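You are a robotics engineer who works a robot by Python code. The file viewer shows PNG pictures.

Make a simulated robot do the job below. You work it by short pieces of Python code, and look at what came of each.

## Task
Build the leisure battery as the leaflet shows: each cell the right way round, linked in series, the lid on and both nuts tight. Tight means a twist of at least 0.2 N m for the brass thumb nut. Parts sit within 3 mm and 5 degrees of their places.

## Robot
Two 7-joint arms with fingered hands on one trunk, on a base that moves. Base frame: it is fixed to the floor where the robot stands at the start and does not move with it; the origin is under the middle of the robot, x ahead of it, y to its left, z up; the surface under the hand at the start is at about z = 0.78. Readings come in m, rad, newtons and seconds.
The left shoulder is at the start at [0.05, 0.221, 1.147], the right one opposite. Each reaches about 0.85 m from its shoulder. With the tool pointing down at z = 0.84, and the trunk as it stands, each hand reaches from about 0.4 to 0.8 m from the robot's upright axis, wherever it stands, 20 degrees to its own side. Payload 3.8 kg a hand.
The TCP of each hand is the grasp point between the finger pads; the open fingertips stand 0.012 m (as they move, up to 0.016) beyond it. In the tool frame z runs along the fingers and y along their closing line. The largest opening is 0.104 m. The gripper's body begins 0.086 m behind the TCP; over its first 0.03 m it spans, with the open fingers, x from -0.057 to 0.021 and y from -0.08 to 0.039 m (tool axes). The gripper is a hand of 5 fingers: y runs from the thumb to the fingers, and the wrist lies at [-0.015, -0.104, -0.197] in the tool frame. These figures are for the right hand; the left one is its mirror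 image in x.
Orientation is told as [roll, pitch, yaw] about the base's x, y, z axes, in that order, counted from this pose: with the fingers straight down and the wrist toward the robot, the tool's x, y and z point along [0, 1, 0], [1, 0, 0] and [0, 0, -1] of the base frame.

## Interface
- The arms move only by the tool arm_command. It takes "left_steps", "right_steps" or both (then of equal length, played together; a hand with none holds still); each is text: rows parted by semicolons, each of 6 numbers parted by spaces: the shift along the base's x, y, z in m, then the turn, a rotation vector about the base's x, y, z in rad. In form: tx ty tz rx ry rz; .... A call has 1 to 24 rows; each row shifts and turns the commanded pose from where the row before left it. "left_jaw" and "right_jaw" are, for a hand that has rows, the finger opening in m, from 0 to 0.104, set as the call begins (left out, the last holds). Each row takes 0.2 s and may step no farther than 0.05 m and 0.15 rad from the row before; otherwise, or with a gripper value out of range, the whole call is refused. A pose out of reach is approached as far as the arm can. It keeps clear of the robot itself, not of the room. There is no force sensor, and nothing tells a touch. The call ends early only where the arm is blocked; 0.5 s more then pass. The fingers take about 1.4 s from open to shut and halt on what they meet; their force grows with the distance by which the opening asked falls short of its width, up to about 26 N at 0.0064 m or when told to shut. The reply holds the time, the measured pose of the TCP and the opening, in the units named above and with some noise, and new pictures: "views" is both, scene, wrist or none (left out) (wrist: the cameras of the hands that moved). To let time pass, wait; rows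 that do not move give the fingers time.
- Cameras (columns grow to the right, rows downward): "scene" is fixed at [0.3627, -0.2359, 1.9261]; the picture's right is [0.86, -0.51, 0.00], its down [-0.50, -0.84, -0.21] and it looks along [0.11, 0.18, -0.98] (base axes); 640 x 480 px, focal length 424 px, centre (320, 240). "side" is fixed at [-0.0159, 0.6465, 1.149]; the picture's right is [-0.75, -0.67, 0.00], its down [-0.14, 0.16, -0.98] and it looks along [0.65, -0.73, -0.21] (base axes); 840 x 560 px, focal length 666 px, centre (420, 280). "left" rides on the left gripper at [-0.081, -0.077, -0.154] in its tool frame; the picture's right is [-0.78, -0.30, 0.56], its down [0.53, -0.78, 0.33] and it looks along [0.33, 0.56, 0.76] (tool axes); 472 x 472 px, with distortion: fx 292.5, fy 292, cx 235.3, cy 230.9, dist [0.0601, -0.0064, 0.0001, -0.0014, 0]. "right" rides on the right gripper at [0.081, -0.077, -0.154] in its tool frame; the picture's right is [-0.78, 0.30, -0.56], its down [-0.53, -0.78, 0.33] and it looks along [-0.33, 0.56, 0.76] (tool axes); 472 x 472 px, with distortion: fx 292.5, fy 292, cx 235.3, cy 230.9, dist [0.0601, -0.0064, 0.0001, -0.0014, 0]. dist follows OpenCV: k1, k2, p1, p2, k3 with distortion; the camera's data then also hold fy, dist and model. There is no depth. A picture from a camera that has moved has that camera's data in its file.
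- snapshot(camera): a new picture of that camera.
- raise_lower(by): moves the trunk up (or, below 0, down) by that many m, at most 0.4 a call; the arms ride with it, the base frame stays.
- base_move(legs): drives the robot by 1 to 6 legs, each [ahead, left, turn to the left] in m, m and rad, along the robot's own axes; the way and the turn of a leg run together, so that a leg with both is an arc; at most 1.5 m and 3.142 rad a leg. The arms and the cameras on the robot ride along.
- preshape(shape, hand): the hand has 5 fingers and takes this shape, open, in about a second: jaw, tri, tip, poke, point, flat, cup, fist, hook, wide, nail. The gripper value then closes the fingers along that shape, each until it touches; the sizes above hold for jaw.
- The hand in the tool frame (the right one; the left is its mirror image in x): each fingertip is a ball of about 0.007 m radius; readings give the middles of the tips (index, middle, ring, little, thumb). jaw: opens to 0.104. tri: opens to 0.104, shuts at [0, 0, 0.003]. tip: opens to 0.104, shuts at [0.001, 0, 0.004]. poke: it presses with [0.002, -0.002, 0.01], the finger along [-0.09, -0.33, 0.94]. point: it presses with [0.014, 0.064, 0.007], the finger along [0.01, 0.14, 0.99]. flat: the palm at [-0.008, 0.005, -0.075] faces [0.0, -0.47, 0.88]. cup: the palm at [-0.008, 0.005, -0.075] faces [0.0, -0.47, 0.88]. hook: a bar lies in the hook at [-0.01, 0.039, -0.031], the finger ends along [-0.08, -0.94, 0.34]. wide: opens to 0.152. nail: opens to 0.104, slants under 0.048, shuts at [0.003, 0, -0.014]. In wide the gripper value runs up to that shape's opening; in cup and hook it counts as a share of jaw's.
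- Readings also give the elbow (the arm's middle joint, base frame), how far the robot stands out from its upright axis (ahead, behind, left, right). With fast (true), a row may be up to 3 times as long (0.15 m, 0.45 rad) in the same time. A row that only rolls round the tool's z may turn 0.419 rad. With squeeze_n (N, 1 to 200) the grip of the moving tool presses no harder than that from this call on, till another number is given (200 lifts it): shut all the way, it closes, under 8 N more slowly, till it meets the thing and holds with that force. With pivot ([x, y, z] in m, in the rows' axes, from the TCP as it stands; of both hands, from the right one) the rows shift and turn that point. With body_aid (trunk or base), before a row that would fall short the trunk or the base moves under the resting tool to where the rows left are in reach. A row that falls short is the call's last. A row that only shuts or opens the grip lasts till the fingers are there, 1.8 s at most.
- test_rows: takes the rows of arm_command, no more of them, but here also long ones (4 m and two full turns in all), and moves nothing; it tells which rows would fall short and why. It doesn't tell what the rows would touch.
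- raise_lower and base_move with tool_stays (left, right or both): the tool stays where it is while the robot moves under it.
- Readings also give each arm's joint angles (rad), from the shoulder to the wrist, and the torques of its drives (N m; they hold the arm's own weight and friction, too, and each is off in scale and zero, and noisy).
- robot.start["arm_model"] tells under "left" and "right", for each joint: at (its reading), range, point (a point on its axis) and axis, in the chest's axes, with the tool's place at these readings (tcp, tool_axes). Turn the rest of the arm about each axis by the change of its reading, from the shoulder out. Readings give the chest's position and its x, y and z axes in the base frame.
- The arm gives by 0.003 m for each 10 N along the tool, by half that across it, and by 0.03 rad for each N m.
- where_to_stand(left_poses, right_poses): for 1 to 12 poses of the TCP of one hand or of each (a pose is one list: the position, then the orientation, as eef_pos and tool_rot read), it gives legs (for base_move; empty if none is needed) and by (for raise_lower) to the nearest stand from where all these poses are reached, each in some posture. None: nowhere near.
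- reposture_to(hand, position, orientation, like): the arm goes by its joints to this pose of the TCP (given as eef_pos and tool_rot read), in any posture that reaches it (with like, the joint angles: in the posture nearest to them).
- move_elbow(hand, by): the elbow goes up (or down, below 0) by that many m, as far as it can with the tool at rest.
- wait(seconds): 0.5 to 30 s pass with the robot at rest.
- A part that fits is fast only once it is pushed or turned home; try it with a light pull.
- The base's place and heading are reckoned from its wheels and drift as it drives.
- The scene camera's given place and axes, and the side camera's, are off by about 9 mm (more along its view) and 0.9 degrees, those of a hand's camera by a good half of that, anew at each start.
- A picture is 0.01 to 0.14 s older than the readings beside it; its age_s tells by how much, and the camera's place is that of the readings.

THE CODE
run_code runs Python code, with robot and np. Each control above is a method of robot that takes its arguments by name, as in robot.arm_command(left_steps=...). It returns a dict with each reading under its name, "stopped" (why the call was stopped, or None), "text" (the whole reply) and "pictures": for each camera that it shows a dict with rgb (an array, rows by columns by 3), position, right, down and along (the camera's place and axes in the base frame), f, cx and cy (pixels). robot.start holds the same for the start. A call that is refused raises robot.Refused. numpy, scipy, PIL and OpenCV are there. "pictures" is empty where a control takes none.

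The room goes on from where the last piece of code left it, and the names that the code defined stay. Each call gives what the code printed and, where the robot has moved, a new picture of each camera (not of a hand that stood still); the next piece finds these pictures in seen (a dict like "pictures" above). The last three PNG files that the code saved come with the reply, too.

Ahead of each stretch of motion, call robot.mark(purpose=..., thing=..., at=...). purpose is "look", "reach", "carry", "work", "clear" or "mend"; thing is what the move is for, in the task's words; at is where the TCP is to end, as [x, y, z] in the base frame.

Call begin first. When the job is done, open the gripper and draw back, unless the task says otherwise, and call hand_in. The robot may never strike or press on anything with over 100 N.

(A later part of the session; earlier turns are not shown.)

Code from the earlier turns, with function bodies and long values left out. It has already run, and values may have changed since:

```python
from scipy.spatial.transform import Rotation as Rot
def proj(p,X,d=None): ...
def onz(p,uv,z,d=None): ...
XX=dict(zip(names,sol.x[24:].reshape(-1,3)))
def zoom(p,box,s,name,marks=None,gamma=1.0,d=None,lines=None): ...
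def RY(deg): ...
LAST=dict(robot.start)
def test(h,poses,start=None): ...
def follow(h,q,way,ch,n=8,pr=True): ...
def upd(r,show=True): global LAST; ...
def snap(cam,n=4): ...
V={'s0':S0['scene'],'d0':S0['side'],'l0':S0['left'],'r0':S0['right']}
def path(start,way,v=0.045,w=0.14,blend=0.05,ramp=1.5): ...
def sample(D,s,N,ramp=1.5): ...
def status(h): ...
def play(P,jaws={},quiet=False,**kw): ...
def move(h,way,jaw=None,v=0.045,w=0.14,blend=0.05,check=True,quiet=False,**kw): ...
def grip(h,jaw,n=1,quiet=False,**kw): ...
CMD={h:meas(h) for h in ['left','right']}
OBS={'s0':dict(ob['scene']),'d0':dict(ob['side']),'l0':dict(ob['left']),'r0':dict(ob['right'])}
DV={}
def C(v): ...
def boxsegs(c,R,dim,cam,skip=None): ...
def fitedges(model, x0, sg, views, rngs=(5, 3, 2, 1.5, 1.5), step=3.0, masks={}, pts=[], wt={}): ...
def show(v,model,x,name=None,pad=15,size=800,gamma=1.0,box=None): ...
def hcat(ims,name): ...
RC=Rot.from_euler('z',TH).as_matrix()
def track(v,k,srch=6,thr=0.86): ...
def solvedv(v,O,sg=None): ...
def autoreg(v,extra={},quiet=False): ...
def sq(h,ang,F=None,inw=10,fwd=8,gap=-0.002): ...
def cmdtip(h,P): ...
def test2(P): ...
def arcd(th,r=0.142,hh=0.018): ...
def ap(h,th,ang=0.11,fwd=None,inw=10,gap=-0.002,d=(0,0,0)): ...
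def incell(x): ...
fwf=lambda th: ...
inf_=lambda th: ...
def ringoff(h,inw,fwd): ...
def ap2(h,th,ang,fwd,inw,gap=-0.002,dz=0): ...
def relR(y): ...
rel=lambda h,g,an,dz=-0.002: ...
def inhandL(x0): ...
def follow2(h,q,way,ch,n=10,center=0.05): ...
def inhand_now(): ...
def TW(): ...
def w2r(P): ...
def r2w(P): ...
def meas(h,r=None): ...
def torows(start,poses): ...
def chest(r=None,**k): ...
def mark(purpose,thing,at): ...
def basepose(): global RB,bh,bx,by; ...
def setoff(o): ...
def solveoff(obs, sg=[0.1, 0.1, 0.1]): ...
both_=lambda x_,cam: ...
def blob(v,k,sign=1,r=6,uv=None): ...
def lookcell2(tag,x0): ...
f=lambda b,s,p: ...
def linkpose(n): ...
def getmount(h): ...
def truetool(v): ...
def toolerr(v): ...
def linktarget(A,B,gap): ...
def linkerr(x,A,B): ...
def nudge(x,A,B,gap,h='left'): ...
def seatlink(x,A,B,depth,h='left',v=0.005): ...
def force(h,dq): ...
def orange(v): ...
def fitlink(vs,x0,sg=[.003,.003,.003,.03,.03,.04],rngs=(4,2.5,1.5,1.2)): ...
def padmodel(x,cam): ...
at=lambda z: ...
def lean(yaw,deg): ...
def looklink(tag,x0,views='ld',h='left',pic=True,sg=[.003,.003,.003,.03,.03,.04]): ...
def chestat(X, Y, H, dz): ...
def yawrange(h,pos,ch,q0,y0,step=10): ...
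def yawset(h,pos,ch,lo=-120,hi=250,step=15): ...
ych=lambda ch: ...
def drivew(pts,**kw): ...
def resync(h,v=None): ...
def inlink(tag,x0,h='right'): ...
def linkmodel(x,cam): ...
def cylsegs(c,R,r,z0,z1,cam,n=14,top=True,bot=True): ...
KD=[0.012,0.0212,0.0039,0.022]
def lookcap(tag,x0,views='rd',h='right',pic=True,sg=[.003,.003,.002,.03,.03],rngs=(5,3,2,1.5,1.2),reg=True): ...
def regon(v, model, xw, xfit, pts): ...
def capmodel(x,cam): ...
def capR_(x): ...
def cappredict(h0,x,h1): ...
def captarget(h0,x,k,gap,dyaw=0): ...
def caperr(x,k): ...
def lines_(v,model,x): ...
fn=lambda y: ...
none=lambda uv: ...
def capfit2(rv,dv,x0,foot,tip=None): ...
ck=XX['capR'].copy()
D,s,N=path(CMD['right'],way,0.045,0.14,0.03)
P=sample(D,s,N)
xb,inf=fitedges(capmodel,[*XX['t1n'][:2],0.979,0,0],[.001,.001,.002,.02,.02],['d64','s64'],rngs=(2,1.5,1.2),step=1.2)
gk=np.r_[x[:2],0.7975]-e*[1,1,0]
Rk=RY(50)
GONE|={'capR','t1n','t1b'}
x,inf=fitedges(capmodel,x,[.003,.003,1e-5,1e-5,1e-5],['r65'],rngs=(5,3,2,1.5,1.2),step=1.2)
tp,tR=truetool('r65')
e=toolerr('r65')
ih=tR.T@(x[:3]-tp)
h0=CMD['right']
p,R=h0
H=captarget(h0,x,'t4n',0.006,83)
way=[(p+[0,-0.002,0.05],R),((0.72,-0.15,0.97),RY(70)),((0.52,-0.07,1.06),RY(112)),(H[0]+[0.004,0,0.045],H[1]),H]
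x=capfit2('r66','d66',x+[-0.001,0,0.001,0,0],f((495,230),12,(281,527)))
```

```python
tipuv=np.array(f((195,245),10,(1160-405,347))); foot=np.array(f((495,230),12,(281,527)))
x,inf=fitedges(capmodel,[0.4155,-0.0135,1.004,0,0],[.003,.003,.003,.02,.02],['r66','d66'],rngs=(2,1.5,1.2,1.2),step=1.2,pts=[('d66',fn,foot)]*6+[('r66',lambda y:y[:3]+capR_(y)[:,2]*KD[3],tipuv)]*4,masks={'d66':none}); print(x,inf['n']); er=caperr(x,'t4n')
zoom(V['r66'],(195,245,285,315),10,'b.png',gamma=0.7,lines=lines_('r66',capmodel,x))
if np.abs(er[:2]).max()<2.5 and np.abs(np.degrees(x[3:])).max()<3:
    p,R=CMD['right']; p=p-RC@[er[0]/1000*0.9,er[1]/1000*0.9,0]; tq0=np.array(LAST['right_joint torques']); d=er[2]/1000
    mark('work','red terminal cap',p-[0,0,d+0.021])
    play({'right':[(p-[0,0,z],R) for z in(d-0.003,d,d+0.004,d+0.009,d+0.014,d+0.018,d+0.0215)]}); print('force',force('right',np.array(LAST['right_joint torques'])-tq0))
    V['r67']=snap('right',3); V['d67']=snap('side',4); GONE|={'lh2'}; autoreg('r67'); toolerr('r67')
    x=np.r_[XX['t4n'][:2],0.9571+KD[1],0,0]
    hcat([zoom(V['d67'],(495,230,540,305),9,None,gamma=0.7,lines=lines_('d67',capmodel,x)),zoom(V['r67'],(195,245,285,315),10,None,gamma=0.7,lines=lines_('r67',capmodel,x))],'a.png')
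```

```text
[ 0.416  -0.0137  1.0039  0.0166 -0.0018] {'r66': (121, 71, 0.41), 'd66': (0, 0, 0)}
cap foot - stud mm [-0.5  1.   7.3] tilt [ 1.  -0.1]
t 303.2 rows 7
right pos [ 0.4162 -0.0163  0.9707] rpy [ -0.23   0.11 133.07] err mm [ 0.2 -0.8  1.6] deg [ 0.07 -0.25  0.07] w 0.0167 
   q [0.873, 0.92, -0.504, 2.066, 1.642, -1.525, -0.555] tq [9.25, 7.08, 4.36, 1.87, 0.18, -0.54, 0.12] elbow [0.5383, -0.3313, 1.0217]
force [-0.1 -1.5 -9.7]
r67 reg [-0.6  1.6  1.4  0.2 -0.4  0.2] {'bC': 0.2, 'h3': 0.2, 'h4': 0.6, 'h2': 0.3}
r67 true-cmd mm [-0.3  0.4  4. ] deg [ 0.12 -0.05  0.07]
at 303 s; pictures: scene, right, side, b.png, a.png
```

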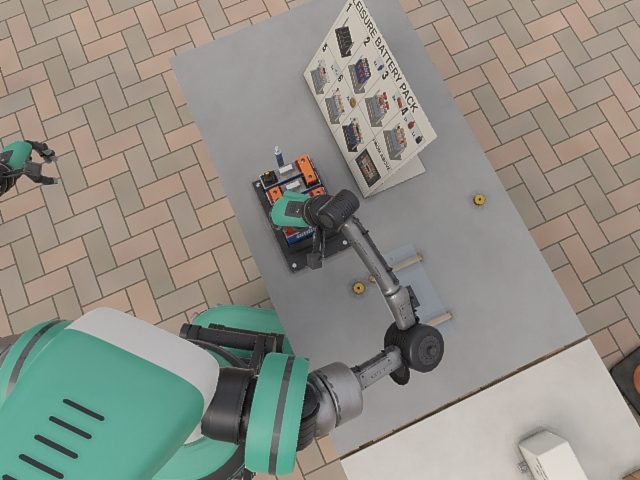

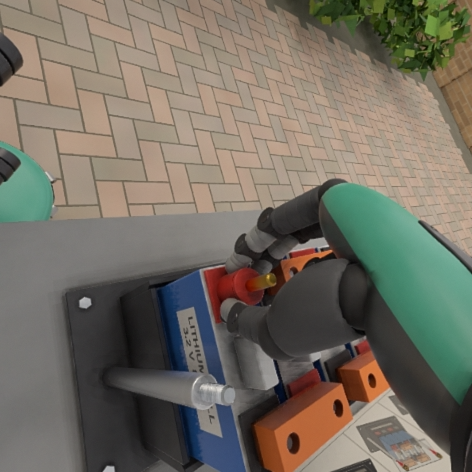

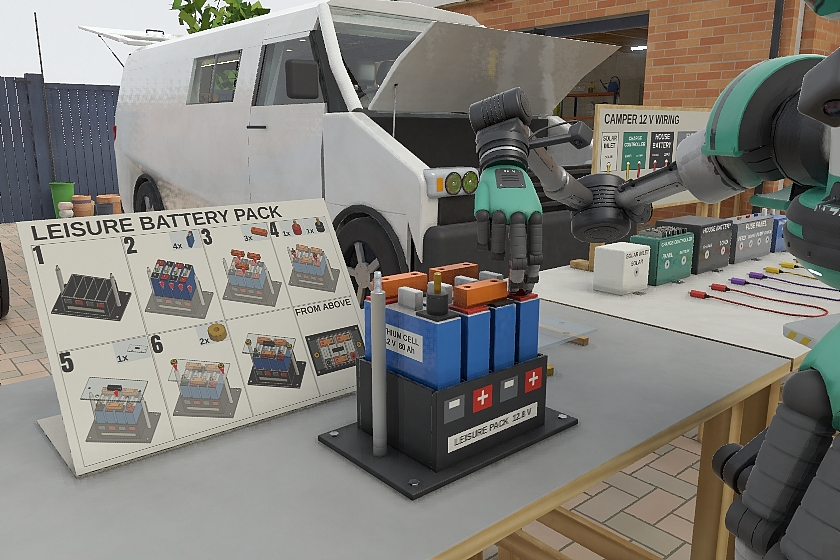

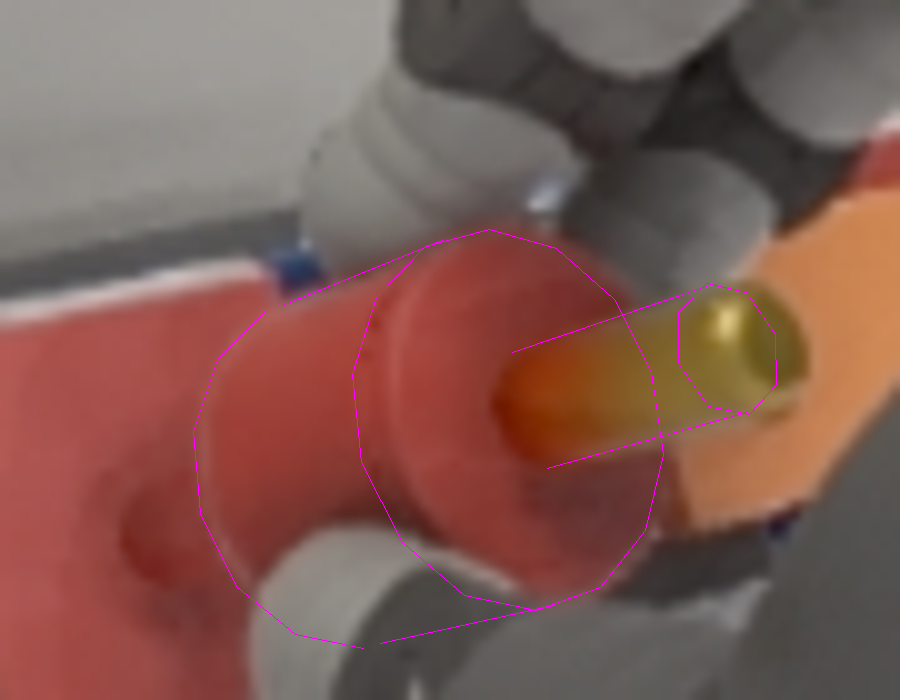

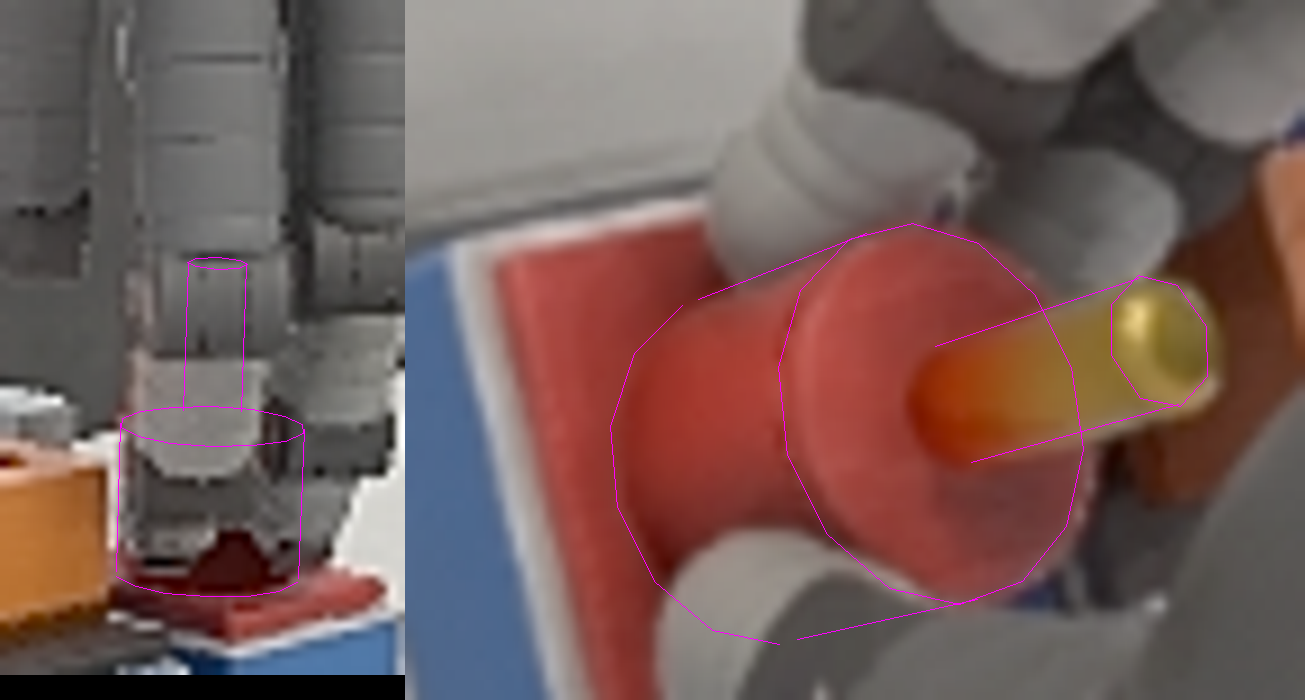

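```python
GONE|={'t4n'}
lc=(XX['lh1']+XX['lh4'])/2; d=XX['lh1']-XX['lh4']; lhd=np.degrees(np.arctan2(d[1],d[0])); print(lc,lhd,np.linalg.norm(d),np.linalg.norm(XX['pLt']-XX['pRt']))
Rl=Rot.from_euler('z',np.radians(lhd-90)).as_matrix(); print([(Rl.T@(XX[k]-lc)).round(4) for k in['lh1','lh2','lh3','lh4']])
pm=(XX['pLt']+XX['pRt'])/2; d=XX['pLt']-XX['pRt']; phd=np.degrees(np.arctan2(d[1],d[0])); print(pm,phd)
p,R=CMD['right']
for y in(lhd+90,lhd-90):
    W=[((p[0],p[1],1.04),R),((0.52,-0.13,1.04),RY((133+y)/2)),((lc[0],lc[1],0.87),RY(y)),((lc[0],lc[1],0.814),RY(y)),((lc[0],lc[1],0.9),RY(y)),((0.57,-0.26,1.05),RY(y)),((pm[0],pm[1],1.05),RY(y)),((pm[0],pm[1],0.995),RY(y))]
    W=[(np.array(a_),b_) for a_,b_ in W]; print(y,test('right',W).split('\n')[0]); follow('right',LAST['right_joint angles'],W,chest())
```

```text
[ 0.5962 -0.3029  0.8006] 82.55571182859104 0.22388730256744252 0.22456362481074113
[array([-0.    ,  0.1119, -0.    ]), array([-0.0447, -0.0666, -0.0001]), array([-0.0457,  0.0656, -0.0001]), array([ 0.    , -0.1119,  0.    ])]
[0.4689 0.0453 1.0016] 82.96689394136928
172.55571182859103 every row is in reach
[ 0.416 -0.016  1.04 ]  [ 1.24  1.01 -0.73  2.02  1.85 -1.49 -0.49] margin 0.45 err 0.000 elbow [ 0.52 -0.37  1.09]
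[ 0.52 -0.13  1.04]  [ 1.27  1.33 -0.8   1.8   2.19 -1.73 -1.19] margin 0.28 err 0.000 elbow [ 0.51 -0.45  1.12]
[ 0.596 -0.303  0.87 ]  [ 0.95  1.64 -1.06  1.62  2.14 -1.68 -2.2 ] margin 0.29 err 0.000 elbow [ 0.47 -0.52  1.15]
[ 0.596 -0.303  0.814]  [ 0.87  1.57 -1.11  1.55  2.11 -1.58 -2.26] margin 0.34 err 0.000 elbow [ 0.48 -0.51  1.13]
[ 0.596 -0.303  0.9  ]  [ 0.94  1.67 -0.99  1.64  2.16 -1.74 -2.16] margin 0.26 err 0.000 elbow [ 0.47 -0.53  1.16]
[ 0.57 -0.26  1.05]  [ 1.01  1.55 -0.56  1.68  2.27 -2.01 -1.74] margin 0.00 err 0.024 elbow [ 0.48 -0.51  1.15]
[0.469 0.045 1.05 ]  [ 1.76  0.7  -1.34  1.32  2.2  -1.75 -1.37] margin 0.00 err 0.018 elbow [ 0.52 -0.27  1.16]
[0.469 0.045 0.995]  [ 1.69  0.74 -1.4   1.37  2.17 -1.65 -1.43] margin 0.28 err 0.000 elbow [ 0.52 -0.27  1.14]
-7.444288171408957 right hand would fall short: row 3 (row 3: joint 4 at its end (1 is at the shoulder); short by 0.151 m and 0.733 rad; another posture of the arm reaches the last pose; with body_aid the robot looks for a place from which the rows are in reach)
[ 0.416 -0.016  1.04 ]  [ 1.24  1.01 -0.73  2.02  1.85 -1.49 -0.49] margin 0.45 err 0.000 elbow [ 0.52 -0.37  1.09]
[ 0.52 -0.13  1.04]  [ 1.11  1.82 -0.68  2.38  1.61 -1.09  0.47] margin 0.14 err 0.000 elbow [ 0.44 -0.55  1.19]
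[ 0.596 -0.303  0.87 ]  [ 1.    2.05 -1.3   2.45  0.75 -1.13  1.81] margin 0.00 err 0.015 elbow [ 0.4  -0.58  1.22]
[ 0.596 -0.303  0.814]  [ 0.94  1.93 -1.43  2.38  0.56 -1.1   1.94] margin 0.07 err 0.000 elbow [ 0.42 -0.57  1.2 ]
[ 0.596 -0.303  0.9  ]  [ 1.06  2.11 -1.25  2.48  0.86 -1.16  1.72] margin 0.03 err 0.000 elbow [ 0.38 -0.59  1.23]
[ 0.57 -0.26  1.05]  [ 1.12  2.05 -0.66  2.47  1.37 -1.57  1.55] margin 0.00 err 0.003 elbow [ 0.39 -0.58  1.23]
[0.469 0.045 1.05 ]  [ 2.32  0.57 -1.95  1.85  1.51 -1.78  2.14] margin 0.00 err 0.038 elbow [ 0.48 -0.26  1.28]
[0.469 0.045 0.995]  [ 2.25  0.56 -2.02  1.9   1.44 -1.7   2.22] margin 0.26 err 0.000 elbow [ 0.49 -0.25  1.27]
at 303 s; pictures: scene, side
```

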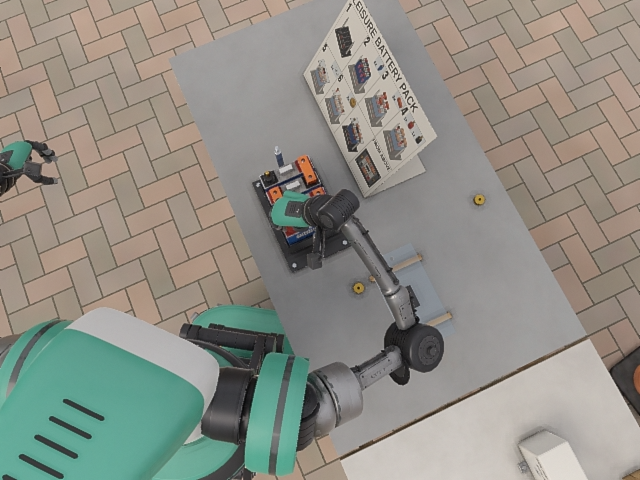

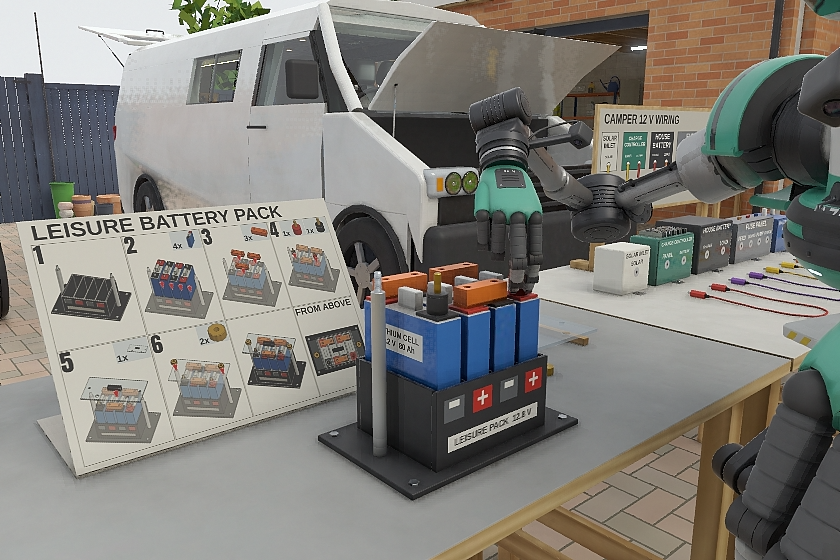

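```python
import inspect
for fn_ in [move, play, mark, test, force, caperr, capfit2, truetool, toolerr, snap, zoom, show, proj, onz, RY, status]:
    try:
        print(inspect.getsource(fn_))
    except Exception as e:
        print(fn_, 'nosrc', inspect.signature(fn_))
print(CMD)
status()
```

```text
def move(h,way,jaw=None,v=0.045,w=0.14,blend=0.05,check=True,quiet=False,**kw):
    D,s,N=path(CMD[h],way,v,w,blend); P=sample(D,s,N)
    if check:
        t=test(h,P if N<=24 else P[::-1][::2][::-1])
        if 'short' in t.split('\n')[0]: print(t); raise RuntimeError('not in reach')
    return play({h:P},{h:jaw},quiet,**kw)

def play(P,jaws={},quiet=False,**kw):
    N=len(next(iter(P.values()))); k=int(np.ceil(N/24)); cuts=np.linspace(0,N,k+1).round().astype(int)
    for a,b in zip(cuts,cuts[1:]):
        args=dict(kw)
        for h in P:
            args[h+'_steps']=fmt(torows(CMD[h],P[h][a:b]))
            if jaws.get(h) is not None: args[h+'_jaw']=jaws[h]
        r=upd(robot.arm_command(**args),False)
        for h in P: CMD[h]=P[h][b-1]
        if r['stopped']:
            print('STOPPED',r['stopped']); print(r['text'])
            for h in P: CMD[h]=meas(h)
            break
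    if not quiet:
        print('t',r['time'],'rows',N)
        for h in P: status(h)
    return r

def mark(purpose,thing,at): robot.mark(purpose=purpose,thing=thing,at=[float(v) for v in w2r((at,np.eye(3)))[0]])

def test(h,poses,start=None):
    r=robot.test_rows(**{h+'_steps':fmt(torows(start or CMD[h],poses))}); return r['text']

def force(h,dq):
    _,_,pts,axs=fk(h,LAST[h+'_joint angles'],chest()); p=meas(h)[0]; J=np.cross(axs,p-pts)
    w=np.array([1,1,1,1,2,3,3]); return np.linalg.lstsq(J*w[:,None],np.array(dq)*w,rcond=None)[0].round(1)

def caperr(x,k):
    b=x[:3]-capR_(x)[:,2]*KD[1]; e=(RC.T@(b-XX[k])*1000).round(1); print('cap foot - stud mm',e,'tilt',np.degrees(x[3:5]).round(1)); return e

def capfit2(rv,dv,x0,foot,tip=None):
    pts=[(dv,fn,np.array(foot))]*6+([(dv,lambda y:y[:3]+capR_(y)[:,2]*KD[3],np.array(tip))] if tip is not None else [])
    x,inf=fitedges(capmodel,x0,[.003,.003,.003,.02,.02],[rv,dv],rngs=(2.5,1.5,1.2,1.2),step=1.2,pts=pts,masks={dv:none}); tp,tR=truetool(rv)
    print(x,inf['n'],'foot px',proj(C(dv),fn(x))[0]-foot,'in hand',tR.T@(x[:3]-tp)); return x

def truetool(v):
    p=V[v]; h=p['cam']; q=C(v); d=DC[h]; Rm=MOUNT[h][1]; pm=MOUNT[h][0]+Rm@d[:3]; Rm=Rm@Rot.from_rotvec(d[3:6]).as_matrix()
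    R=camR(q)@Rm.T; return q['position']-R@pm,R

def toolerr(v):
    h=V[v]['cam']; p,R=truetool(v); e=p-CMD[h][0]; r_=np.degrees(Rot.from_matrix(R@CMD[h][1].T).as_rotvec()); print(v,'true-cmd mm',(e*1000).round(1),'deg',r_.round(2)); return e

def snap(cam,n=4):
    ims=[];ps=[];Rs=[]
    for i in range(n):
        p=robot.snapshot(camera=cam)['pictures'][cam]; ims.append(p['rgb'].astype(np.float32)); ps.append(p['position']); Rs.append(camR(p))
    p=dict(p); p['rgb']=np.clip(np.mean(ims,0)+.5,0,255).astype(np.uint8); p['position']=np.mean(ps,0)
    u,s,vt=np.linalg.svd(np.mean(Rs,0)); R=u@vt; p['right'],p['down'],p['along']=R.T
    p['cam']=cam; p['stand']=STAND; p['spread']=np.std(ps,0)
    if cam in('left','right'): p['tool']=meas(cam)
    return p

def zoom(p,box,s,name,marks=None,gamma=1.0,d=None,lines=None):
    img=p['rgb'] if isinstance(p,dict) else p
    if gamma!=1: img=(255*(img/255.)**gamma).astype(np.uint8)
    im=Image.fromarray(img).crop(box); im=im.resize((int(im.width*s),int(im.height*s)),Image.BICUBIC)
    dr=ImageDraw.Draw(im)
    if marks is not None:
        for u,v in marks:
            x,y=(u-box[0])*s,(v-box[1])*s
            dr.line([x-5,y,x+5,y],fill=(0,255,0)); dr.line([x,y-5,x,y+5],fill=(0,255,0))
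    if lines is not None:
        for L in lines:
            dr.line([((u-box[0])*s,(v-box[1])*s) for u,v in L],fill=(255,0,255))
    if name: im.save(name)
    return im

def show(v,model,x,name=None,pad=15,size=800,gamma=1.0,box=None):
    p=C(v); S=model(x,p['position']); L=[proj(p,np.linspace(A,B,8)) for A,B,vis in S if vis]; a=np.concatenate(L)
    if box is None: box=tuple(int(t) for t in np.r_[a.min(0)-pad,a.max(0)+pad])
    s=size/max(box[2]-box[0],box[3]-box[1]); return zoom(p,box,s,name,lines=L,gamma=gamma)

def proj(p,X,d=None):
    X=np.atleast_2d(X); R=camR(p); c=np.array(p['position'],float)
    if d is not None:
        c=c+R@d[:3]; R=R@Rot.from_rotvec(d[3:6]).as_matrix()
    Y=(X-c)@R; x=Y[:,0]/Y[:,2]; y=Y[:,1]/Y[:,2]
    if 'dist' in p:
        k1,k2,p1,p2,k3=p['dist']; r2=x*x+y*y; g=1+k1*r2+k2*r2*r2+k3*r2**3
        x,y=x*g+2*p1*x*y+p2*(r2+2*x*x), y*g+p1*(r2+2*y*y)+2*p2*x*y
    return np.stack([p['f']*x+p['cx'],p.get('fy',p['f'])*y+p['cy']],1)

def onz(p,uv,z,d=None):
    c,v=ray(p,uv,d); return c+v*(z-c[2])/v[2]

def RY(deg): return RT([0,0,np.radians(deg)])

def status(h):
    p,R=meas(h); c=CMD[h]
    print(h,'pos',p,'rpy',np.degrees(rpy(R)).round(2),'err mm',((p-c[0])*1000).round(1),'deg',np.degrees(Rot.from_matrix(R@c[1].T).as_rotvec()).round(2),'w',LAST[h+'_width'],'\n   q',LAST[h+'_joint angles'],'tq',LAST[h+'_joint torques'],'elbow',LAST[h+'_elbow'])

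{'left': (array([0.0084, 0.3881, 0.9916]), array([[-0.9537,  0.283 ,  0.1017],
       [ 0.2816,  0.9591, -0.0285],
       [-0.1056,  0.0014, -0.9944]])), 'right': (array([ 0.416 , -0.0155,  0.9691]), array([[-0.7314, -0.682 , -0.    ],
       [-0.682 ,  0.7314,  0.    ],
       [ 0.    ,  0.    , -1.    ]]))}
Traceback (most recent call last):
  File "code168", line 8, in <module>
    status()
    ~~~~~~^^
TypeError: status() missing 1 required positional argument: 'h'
at 303 s; pictures: none, as the robot has not moved
```

```python
status('right')
p0,R0=CMD['right']
mark('clear','red cap',[p0[0],p0[1],1.04])
up=p0+np.array([0,0,0.004])
r=play({'right':[(up,R0)]*3},{'right':0.034},squeeze_n=200)
print(LAST['right_width'])
r=move('right',[(np.array([p0[0],p0[1],1.045]),R0)],v=0.03)
print(KD)
print(sorted(V.keys())[-30:])
```

```text
right pos [ 0.4162 -0.0163  0.9707] rpy [ -0.23   0.11 133.07] err mm [ 0.2 -0.8  1.6] deg [ 0.07 -0.25  0.07] w 0.0167 
   q [0.873, 0.92, -0.504, 2.066, 1.642, -1.525, -0.555] tq [9.25, 7.08, 4.36, 1.87, 0.18, -0.54, 0.12] elbow [0.5383, -0.3313, 1.0217]
t 304.3 rows 3
right pos [ 0.4162 -0.0165  0.9728] rpy [  0.     0.23 133.13] err mm [ 0.2 -1.  -0.3] deg [ -0.27   0.12 133.13] w 0.0314 
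   q [0.876, 0.92, -0.504, 2.066, 1.644, -1.532, -0.552] tq [12.67, 6.28, 7.69, 2.35, 0.82, 0.48, 0.13] elbow [0.5383, -0.3313, 1.0217]
0.0314
t 305.5 rows 4
right pos [ 0.4156 -0.0154  1.0432] rpy [  0.     0.23 133.13] err mm [-0.5  0.1 -1.8] deg [ -0.27   0.12 133.13] w 0.0344 
   q [1.077, 0.853, -0.489, 2.014, 1.726, -1.672, -0.443] tq [13.53, 4.19, 7.04, 1.53, 0.74, 0.53, 0.15] elbow [0.5507, -0.2996, 1.0435]
[0.0121, 0.022, 0.0038, 0.021]
['r59', 'r6', 'r60', 'r61', 'r62', 'r63', 'r64', 'r65', 'r66', 'r67', 'r7', 'r8', 'r9', 's0', 's1', 's12', 's15', 's2', 's24', 's26', 's30', 's33', 's34', 's35', 's50', 's51', 's52', 's6', 's64', 'tmp']
at 306 s; pictures: scene, right, side
```

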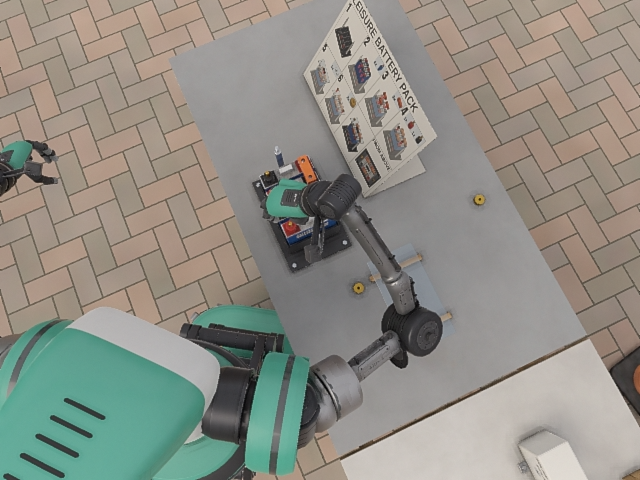

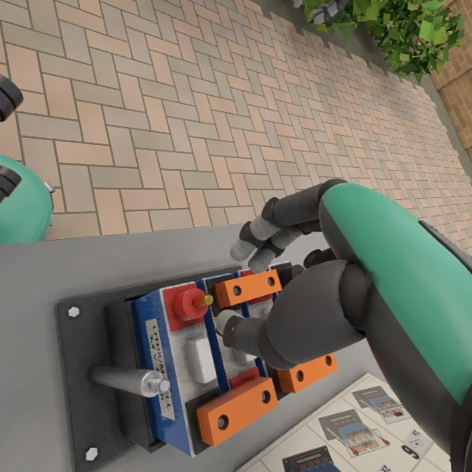

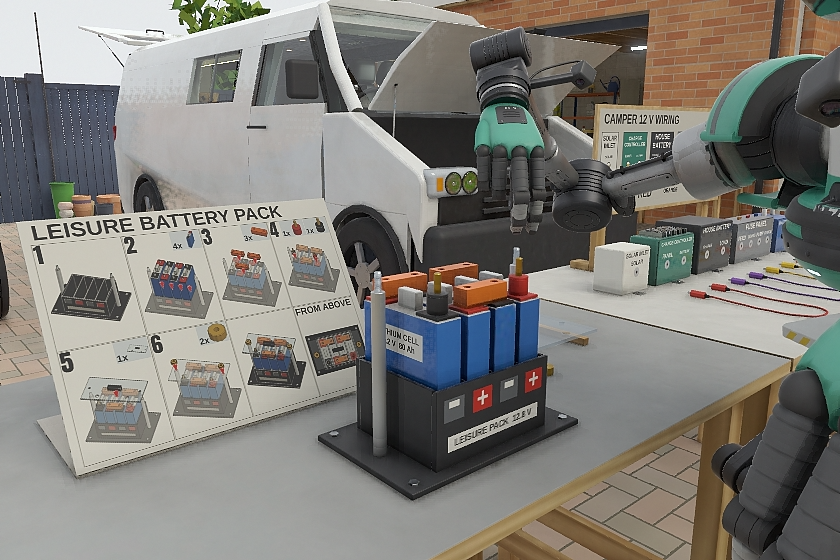

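```python
V['r68']=snap('right',6); V['d68']=snap('side',6); V['s68']=snap('scene',6)
print([k for k in XX])
zoom(V['d68'],(340,230,600,420),4,'a.png')
zoom(V['r68'],(100,250,350,460),4,'b.png')
zoom(V['d68'],(60,320,370,470),4,'c.png')
```

```text
['bB', 'bC', 'bD', 'c1b', 'c1r', 'c3b', 'c3r', 'c4b', 'c4r', 'capB', 'capR', 'kFL', 'kFR', 'kNL', 'kNR', 'l1a', 'l1b', 'l2a', 'l2b', 'l3a', 'l3b', 'lh1', 'lh2', 'lh3', 'lh4', 'n1', 'n2', 'pRs', 'pRt', 'c2r', 'c2b', 'pLt', 'pLs', 'bA', 'c1cn', 'c1cf', 't1n', 't1f', 't2n', 't2f', 't3n', 't3f', 't4n', 't4f', 'h3', 'h4', 'h1', 'h2', 'h5', 'h6', 't1b']
at 306 s; pictures: a.png, b.png, c.png
```

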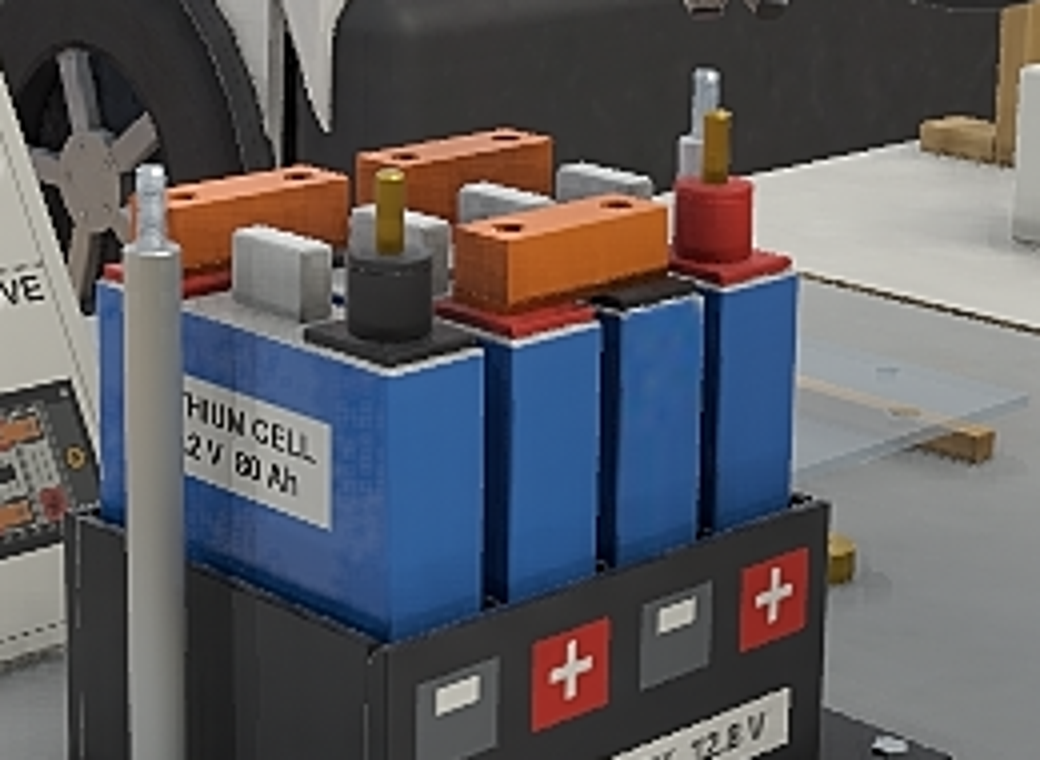

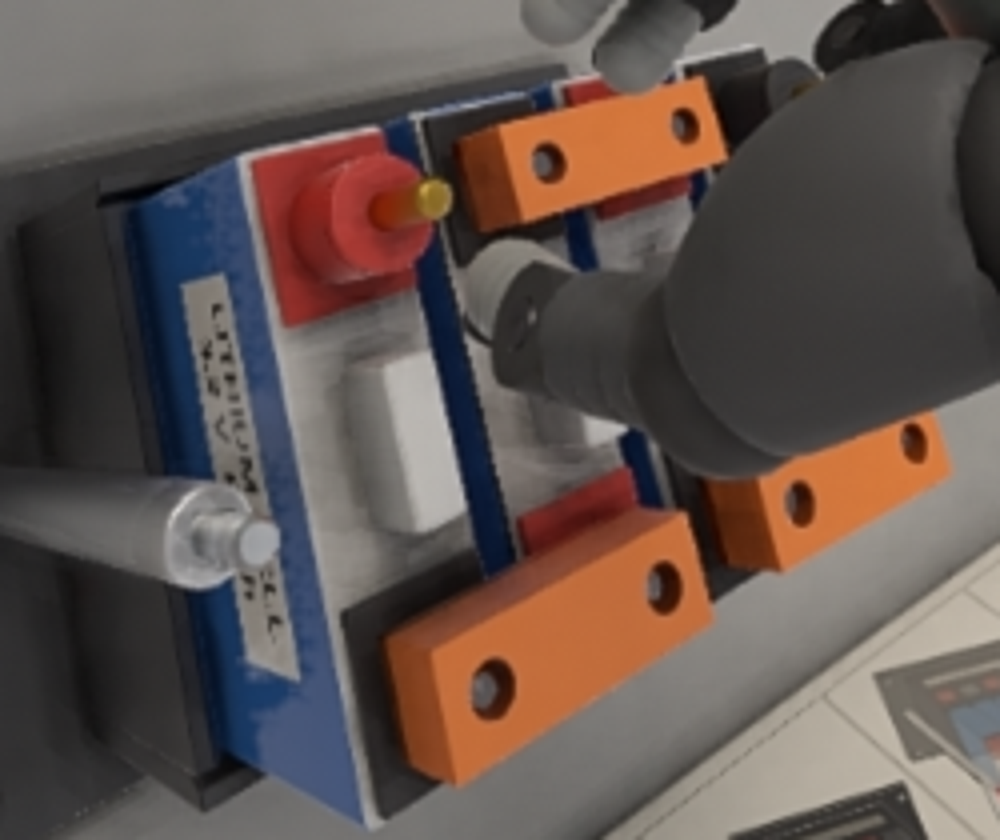

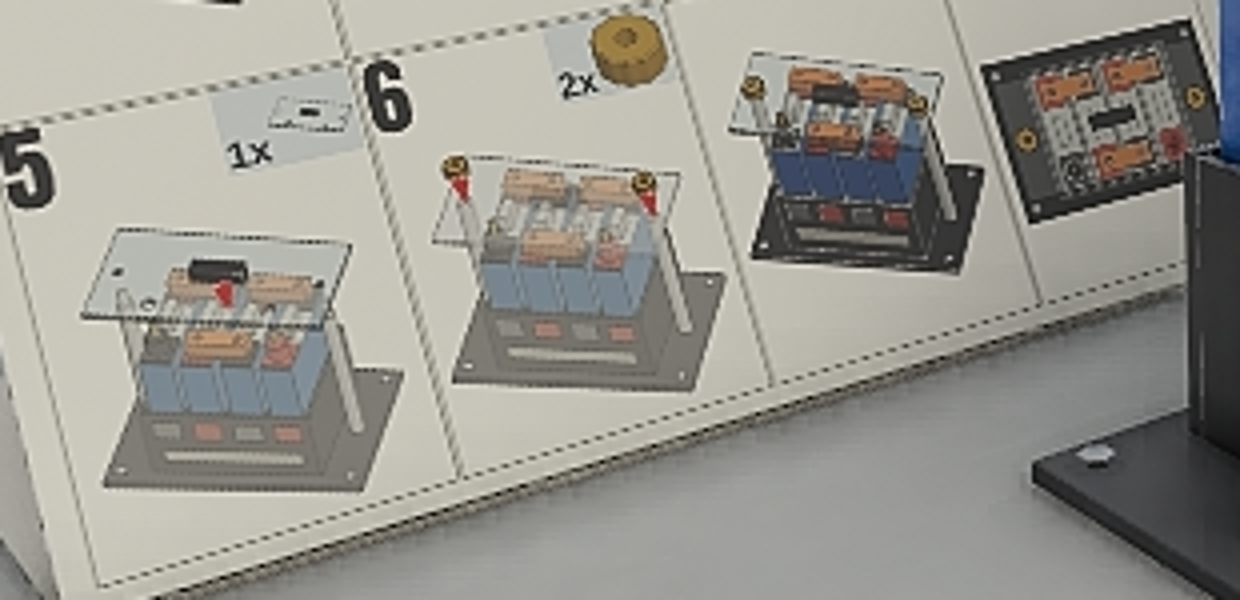

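```python
autoreg('r68'); toolerr('r68')
print(XX['t4n'],XX['t1n'])
x0=np.r_[XX['t4n']+[0,0,KD[1]],0,0]
x,inf=fitedges(capmodel,x0,[.003,.003,.003,.02,.02],['r68','d68'],rngs=(2.5,1.5,1.2,1.2),step=1.2)
print(x,inf); caperr(x,'t4n')
print({k:XX[k].round(4) for k in ['lh1','lh2','lh3','lh4','n1','n2','pLt','pLs','pRt','pRs']})
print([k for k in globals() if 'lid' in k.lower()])
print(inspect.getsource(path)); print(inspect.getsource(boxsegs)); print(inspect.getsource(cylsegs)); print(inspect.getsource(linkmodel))
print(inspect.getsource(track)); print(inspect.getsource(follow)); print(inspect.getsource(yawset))
```

```text
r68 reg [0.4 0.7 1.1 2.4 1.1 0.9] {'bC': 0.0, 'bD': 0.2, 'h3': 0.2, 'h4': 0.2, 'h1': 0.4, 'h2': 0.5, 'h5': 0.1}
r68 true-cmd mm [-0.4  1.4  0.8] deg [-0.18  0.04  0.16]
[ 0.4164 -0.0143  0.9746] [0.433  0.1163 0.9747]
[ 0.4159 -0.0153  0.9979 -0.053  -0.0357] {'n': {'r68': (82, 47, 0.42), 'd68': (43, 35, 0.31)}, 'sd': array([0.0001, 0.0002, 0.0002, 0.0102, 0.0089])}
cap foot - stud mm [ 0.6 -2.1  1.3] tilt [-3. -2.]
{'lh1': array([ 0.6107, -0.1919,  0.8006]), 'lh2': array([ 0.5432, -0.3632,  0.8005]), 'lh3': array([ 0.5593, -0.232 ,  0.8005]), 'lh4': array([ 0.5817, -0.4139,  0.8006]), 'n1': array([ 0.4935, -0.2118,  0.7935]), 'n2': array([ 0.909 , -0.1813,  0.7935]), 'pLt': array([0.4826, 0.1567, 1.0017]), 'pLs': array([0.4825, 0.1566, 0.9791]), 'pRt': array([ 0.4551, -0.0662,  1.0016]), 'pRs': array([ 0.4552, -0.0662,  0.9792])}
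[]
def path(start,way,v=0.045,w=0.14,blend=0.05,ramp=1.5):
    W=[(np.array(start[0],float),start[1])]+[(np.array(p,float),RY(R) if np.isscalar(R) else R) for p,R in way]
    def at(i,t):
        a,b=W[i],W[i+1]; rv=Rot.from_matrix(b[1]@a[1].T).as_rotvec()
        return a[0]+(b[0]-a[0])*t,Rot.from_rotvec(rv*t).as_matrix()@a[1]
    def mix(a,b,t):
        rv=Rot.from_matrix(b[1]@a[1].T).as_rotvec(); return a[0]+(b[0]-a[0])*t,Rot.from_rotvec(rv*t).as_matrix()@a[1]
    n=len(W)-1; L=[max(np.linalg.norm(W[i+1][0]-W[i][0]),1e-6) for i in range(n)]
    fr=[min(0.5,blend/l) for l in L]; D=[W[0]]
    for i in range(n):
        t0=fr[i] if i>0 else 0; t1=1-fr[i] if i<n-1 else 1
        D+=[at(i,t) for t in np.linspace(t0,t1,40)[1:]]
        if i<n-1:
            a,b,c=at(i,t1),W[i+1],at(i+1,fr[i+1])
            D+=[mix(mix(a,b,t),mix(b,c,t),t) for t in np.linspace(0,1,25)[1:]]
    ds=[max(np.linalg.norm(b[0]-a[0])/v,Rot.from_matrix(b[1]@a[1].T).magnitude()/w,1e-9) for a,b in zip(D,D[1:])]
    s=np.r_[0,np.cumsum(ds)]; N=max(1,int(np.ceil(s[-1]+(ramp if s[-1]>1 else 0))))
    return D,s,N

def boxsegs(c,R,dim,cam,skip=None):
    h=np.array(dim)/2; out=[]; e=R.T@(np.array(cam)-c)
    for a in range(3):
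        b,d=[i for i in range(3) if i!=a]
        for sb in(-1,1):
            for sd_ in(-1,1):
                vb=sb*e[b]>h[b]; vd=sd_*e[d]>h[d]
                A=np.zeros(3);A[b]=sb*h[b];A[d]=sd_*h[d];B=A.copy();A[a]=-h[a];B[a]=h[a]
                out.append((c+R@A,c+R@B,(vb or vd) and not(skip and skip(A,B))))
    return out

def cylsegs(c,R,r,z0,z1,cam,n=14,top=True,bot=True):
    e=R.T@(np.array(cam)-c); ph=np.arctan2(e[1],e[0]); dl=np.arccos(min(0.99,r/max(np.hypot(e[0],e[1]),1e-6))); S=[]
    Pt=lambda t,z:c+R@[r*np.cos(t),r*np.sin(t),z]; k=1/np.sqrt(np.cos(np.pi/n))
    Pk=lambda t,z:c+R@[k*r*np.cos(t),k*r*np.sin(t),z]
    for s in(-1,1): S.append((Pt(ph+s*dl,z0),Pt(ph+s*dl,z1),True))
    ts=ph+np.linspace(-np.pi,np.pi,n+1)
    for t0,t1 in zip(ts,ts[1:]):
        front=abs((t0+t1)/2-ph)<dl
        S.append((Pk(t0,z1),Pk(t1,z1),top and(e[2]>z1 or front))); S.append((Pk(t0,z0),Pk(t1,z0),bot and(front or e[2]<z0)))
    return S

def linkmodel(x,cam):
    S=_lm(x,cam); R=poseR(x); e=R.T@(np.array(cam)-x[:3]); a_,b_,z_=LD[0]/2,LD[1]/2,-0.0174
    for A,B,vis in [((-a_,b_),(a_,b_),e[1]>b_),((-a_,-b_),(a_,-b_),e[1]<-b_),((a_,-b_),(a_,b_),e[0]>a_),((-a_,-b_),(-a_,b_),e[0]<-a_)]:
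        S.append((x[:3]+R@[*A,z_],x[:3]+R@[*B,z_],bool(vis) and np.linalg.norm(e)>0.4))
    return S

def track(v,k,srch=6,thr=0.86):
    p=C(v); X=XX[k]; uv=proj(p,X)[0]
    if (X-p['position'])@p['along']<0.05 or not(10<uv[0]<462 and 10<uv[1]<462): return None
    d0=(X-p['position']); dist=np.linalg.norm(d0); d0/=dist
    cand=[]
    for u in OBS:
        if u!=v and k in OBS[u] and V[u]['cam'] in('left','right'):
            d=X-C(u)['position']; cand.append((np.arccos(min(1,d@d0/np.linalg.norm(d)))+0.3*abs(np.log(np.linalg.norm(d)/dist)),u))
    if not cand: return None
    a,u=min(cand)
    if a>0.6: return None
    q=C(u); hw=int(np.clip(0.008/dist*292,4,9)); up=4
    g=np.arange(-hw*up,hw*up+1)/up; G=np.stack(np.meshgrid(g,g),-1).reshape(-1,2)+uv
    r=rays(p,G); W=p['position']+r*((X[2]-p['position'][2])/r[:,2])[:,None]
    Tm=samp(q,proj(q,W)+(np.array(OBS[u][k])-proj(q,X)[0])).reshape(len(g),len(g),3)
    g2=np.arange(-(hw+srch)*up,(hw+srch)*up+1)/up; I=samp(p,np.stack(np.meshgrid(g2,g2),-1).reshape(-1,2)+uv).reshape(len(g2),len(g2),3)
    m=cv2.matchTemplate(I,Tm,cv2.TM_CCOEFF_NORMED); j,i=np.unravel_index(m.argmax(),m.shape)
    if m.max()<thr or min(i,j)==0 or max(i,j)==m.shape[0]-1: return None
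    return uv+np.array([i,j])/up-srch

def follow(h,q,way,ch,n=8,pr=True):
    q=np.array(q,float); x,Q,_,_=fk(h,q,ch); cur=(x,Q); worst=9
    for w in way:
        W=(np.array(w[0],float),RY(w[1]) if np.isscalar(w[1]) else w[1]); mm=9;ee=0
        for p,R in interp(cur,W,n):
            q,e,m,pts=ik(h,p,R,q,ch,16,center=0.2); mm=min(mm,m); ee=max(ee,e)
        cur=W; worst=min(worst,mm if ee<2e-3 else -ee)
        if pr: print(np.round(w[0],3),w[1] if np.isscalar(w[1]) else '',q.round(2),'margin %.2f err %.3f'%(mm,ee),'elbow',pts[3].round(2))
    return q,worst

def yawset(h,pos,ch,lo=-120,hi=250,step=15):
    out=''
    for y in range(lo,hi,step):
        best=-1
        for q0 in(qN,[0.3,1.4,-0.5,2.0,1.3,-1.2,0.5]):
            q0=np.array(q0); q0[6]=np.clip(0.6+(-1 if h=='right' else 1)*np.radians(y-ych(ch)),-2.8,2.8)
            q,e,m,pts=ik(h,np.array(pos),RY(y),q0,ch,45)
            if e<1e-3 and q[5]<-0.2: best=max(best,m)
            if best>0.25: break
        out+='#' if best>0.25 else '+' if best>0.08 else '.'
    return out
at 306 s; pictures: none, as the robot has not moved
```

```python
lc=np.array([0.5962,-0.3029,0.8006])
mark('reach','lid',[lc[0],lc[1],0.815])
r=move('right',[([0.52,-0.13,1.045],153),([lc[0],lc[1],0.93],172.6),([lc[0],lc[1],0.865],172.6)],jaw=0.045,blend=0.06)
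V['r69']=snap('right',6); V['d69']=snap('side',4)
autoreg('r69'); toolerr('r69')
zoom(V['r69'],(0,0,472,472),2,'a.png',marks=proj(C('r69'),np.array([XX[k] for k in ['lh1','lh2','lh3','lh4','n1']])))
```

```text
right hand would fall short: row 10, 11, 12, 13, 14 (row 10: joint 6, 7 at its end (1 is at the shoulder); short by 0.012 m and 0.14 rad; another posture of the arm reaches the last pose; with body_aid the robot looks for a place from which the rows are in reach)
right fingertips at the last pose, as now bent (base frame): [[0.65, -0.268, 0.86], [0.636, -0.279, 0.86], [0.605, -0.266, 0.92], [0.595, -0.273, 0.926], [0.613, -0.236, 0.861]]
Traceback (most recent call last):
  File "code172", line 3, in <module>
    r=move('right',[([0.52,-0.13,1.045],153),([lc[0],lc[1],0.93],172.6),([lc[0],lc[1],0.865],172.6)],jaw=0.045,blend=0.06)
  File "code13", line 65, in move
    if 'short' in t.split('\n')[0]: print(t); raise RuntimeError('not in reach')
                                              ^^^^^^^^^^^^^^^^^^^^^^^^^^^^^^^^^^
RuntimeError: not in reach
at 306 s; pictures: scene, side
```

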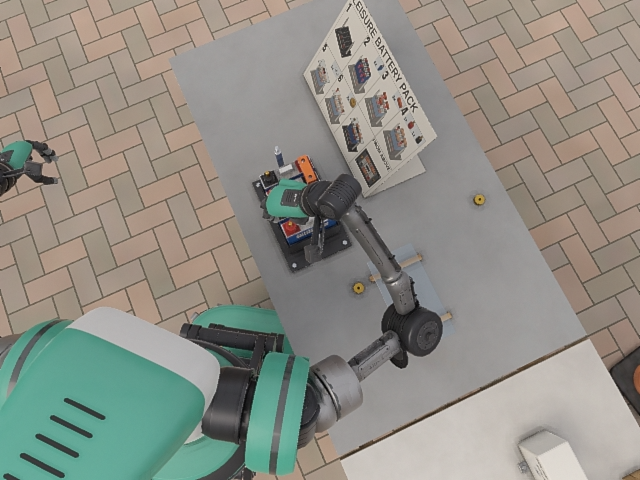

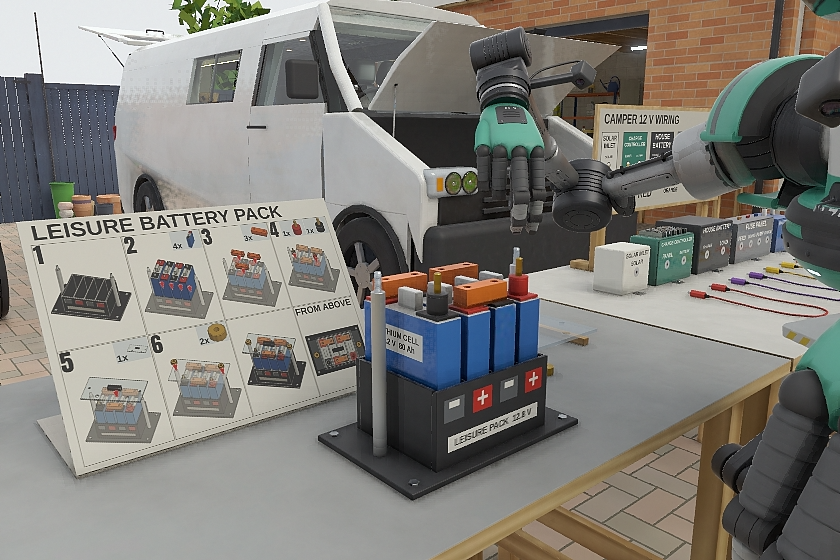

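```python
am=robot.start['arm_model']['right']
print([ (j['range']) for j in am['joints']] if 'joints' in am else am)
q=LAST['right_joint angles']
follow('right',q,[([0.52,-0.13,1.045],153),([lc[0],lc[1],0.93],172.6),([lc[0],lc[1],0.865],172.6),([lc[0],lc[1],0.815],172.6),([lc[0],lc[1],0.9],172.6),([0.57,-0.26,1.04],172.6),([0.4689,0.0453,1.04],173),([0.4689,0.0453,0.995],173)],chest())
def tst(way,**k):
    D,s,N=path(CMD['right'],way,**k); P=sample(D,s,N); t=test('right',P if N<=24 else P[::-1][::2][::-1]); print(N,t.split('\n')[0])
tst([([0.52,-0.13,1.04],153),([lc[0],lc[1],0.87],172.6)])
tst([([0.52,-0.13,1.04],145),([lc[0],lc[1],0.90],172.6),([lc[0],lc[1],0.865],172.6)])
tst([([0.52,-0.13,1.04],153),([lc[0],lc[1],0.93],172.6),([lc[0],lc[1],0.865],172.6)])
```

```text
{'at': [1.4378, 1.13691, -0.50475, 1.83644, -1.86087, 1.83661, -2.67472], 'range': [[-1.15192, 2.96706], [-0.40143, 2.56563], [-2.56563, 2.56563], [0.03491, 2.51327], [-2.86234, 2.86234], [-2.00713, 2.00713], [-3.00197, 3.00197]], 'point': [[0.0397, -0.152, 0.0002], [0.0397, -0.221, 0.0002], [0.0762, -0.3005, -0.0046], [0.1777, -0.4799, 0.008], [0.2381, -0.4587, 0.0962], [0.3322, -0.3618, 0.2736], [0.3712, -0.3618, 0.2348]], 'axis': [[0.0, -1.0, 0.0001], [-0.1324, -0.0001, -0.9912], [0.4168, -0.9073, -0.0556], [-0.7232, -0.368, 0.5845], [0.422, 0.4345, 0.7957], [-0.317, 0.893, -0.3194], [0.7086, -0.0008, -0.7056]], 'slides': [False, False, False, False, False, False, False], 'tcp': [0.4635, -0.3469, 0.0931], 'tool_axes': [[0.0007, 1.0, -0.0005], [0.99, -0.0006, 0.1413], [0.1413, -0.0006, -0.99]]}
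[ 0.52  -0.13   1.045] 153 [ 2.45  0.92 -2.14  1.93  1.92 -2.01 -3.  ] margin 0.00 err 0.088 elbow [ 0.51 -0.36  1.26]
[ 0.596 -0.303  0.93 ] 172.6 [ 1.78  1.81 -1.67  2.35  1.06 -2.   -3.  ] margin 0.00 err 0.307 elbow [ 0.44 -0.56  1.14]
[ 0.596 -0.303  0.865] 172.6 [-0.25  2.57 -0.38  2.28  1.52 -0.92 -3.  ] margin 0.00 err 0.292 elbow [ 0.44 -0.36  1.35]
[ 0.596 -0.303  0.815] 172.6 [-0.5   2.57 -0.32  2.21  1.46 -0.81 -3.  ] margin 0.00 err 0.174 elbow [ 0.47 -0.32  1.32]
[ 0.596 -0.303  0.9  ] 172.6 [-0.04  2.51 -0.41  2.32  1.54 -1.06 -3.  ] margin 0.00 err 0.214 elbow [ 0.42 -0.41  1.36]
[ 0.57 -0.26  1.04] 172.6 [ 0.45  2.04 -0.12  2.31  1.61 -1.91 -3.  ] margin 0.00 err 0.272 elbow [ 0.43 -0.52  1.28]
[0.469 0.045 1.04 ] 173 [-1.02  2.57  1.3   1.49  1.77 -2.01 -3.  ] margin 0.00 err 0.237 elbow [ 0.5  -0.24  1.24]
[0.469 0.045 0.995] 173 [-1.11  2.57  1.3   1.53  1.69 -2.01 -3.  ] margin 0.00 err 0.201 elbow [ 0.5  -0.24  1.22]
26 right hand would fall short: row 9, 10, 11, 12, 13 (row 9: joint 6, 7 at its end (1 is at the shoulder); short by 0.003 m and 0.035 rad; another posture of the arm reaches the last pose; with body_aid the robot looks for a place from which the rows are in reach)
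26 right hand would fall short: row 10, 11, 12, 13 (row 10: joint 6, 7 at its end (1 is at the shoulder); short by 0.039 m and 0.279 rad; another posture of the arm reaches the last pose; with body_aid the robot looks for a place from which the rows are in reach)
27 right hand would fall short: row 10, 11, 12, 13, 14 (row 10: joint 6, 7 at its end (1 is at the shoulder); short by 0.012 m and 0.14 rad; another posture of the arm reaches the last pose; with body_aid the robot looks for a place from which the rows are in reach)
at 306 s; pictures: scene, side
```

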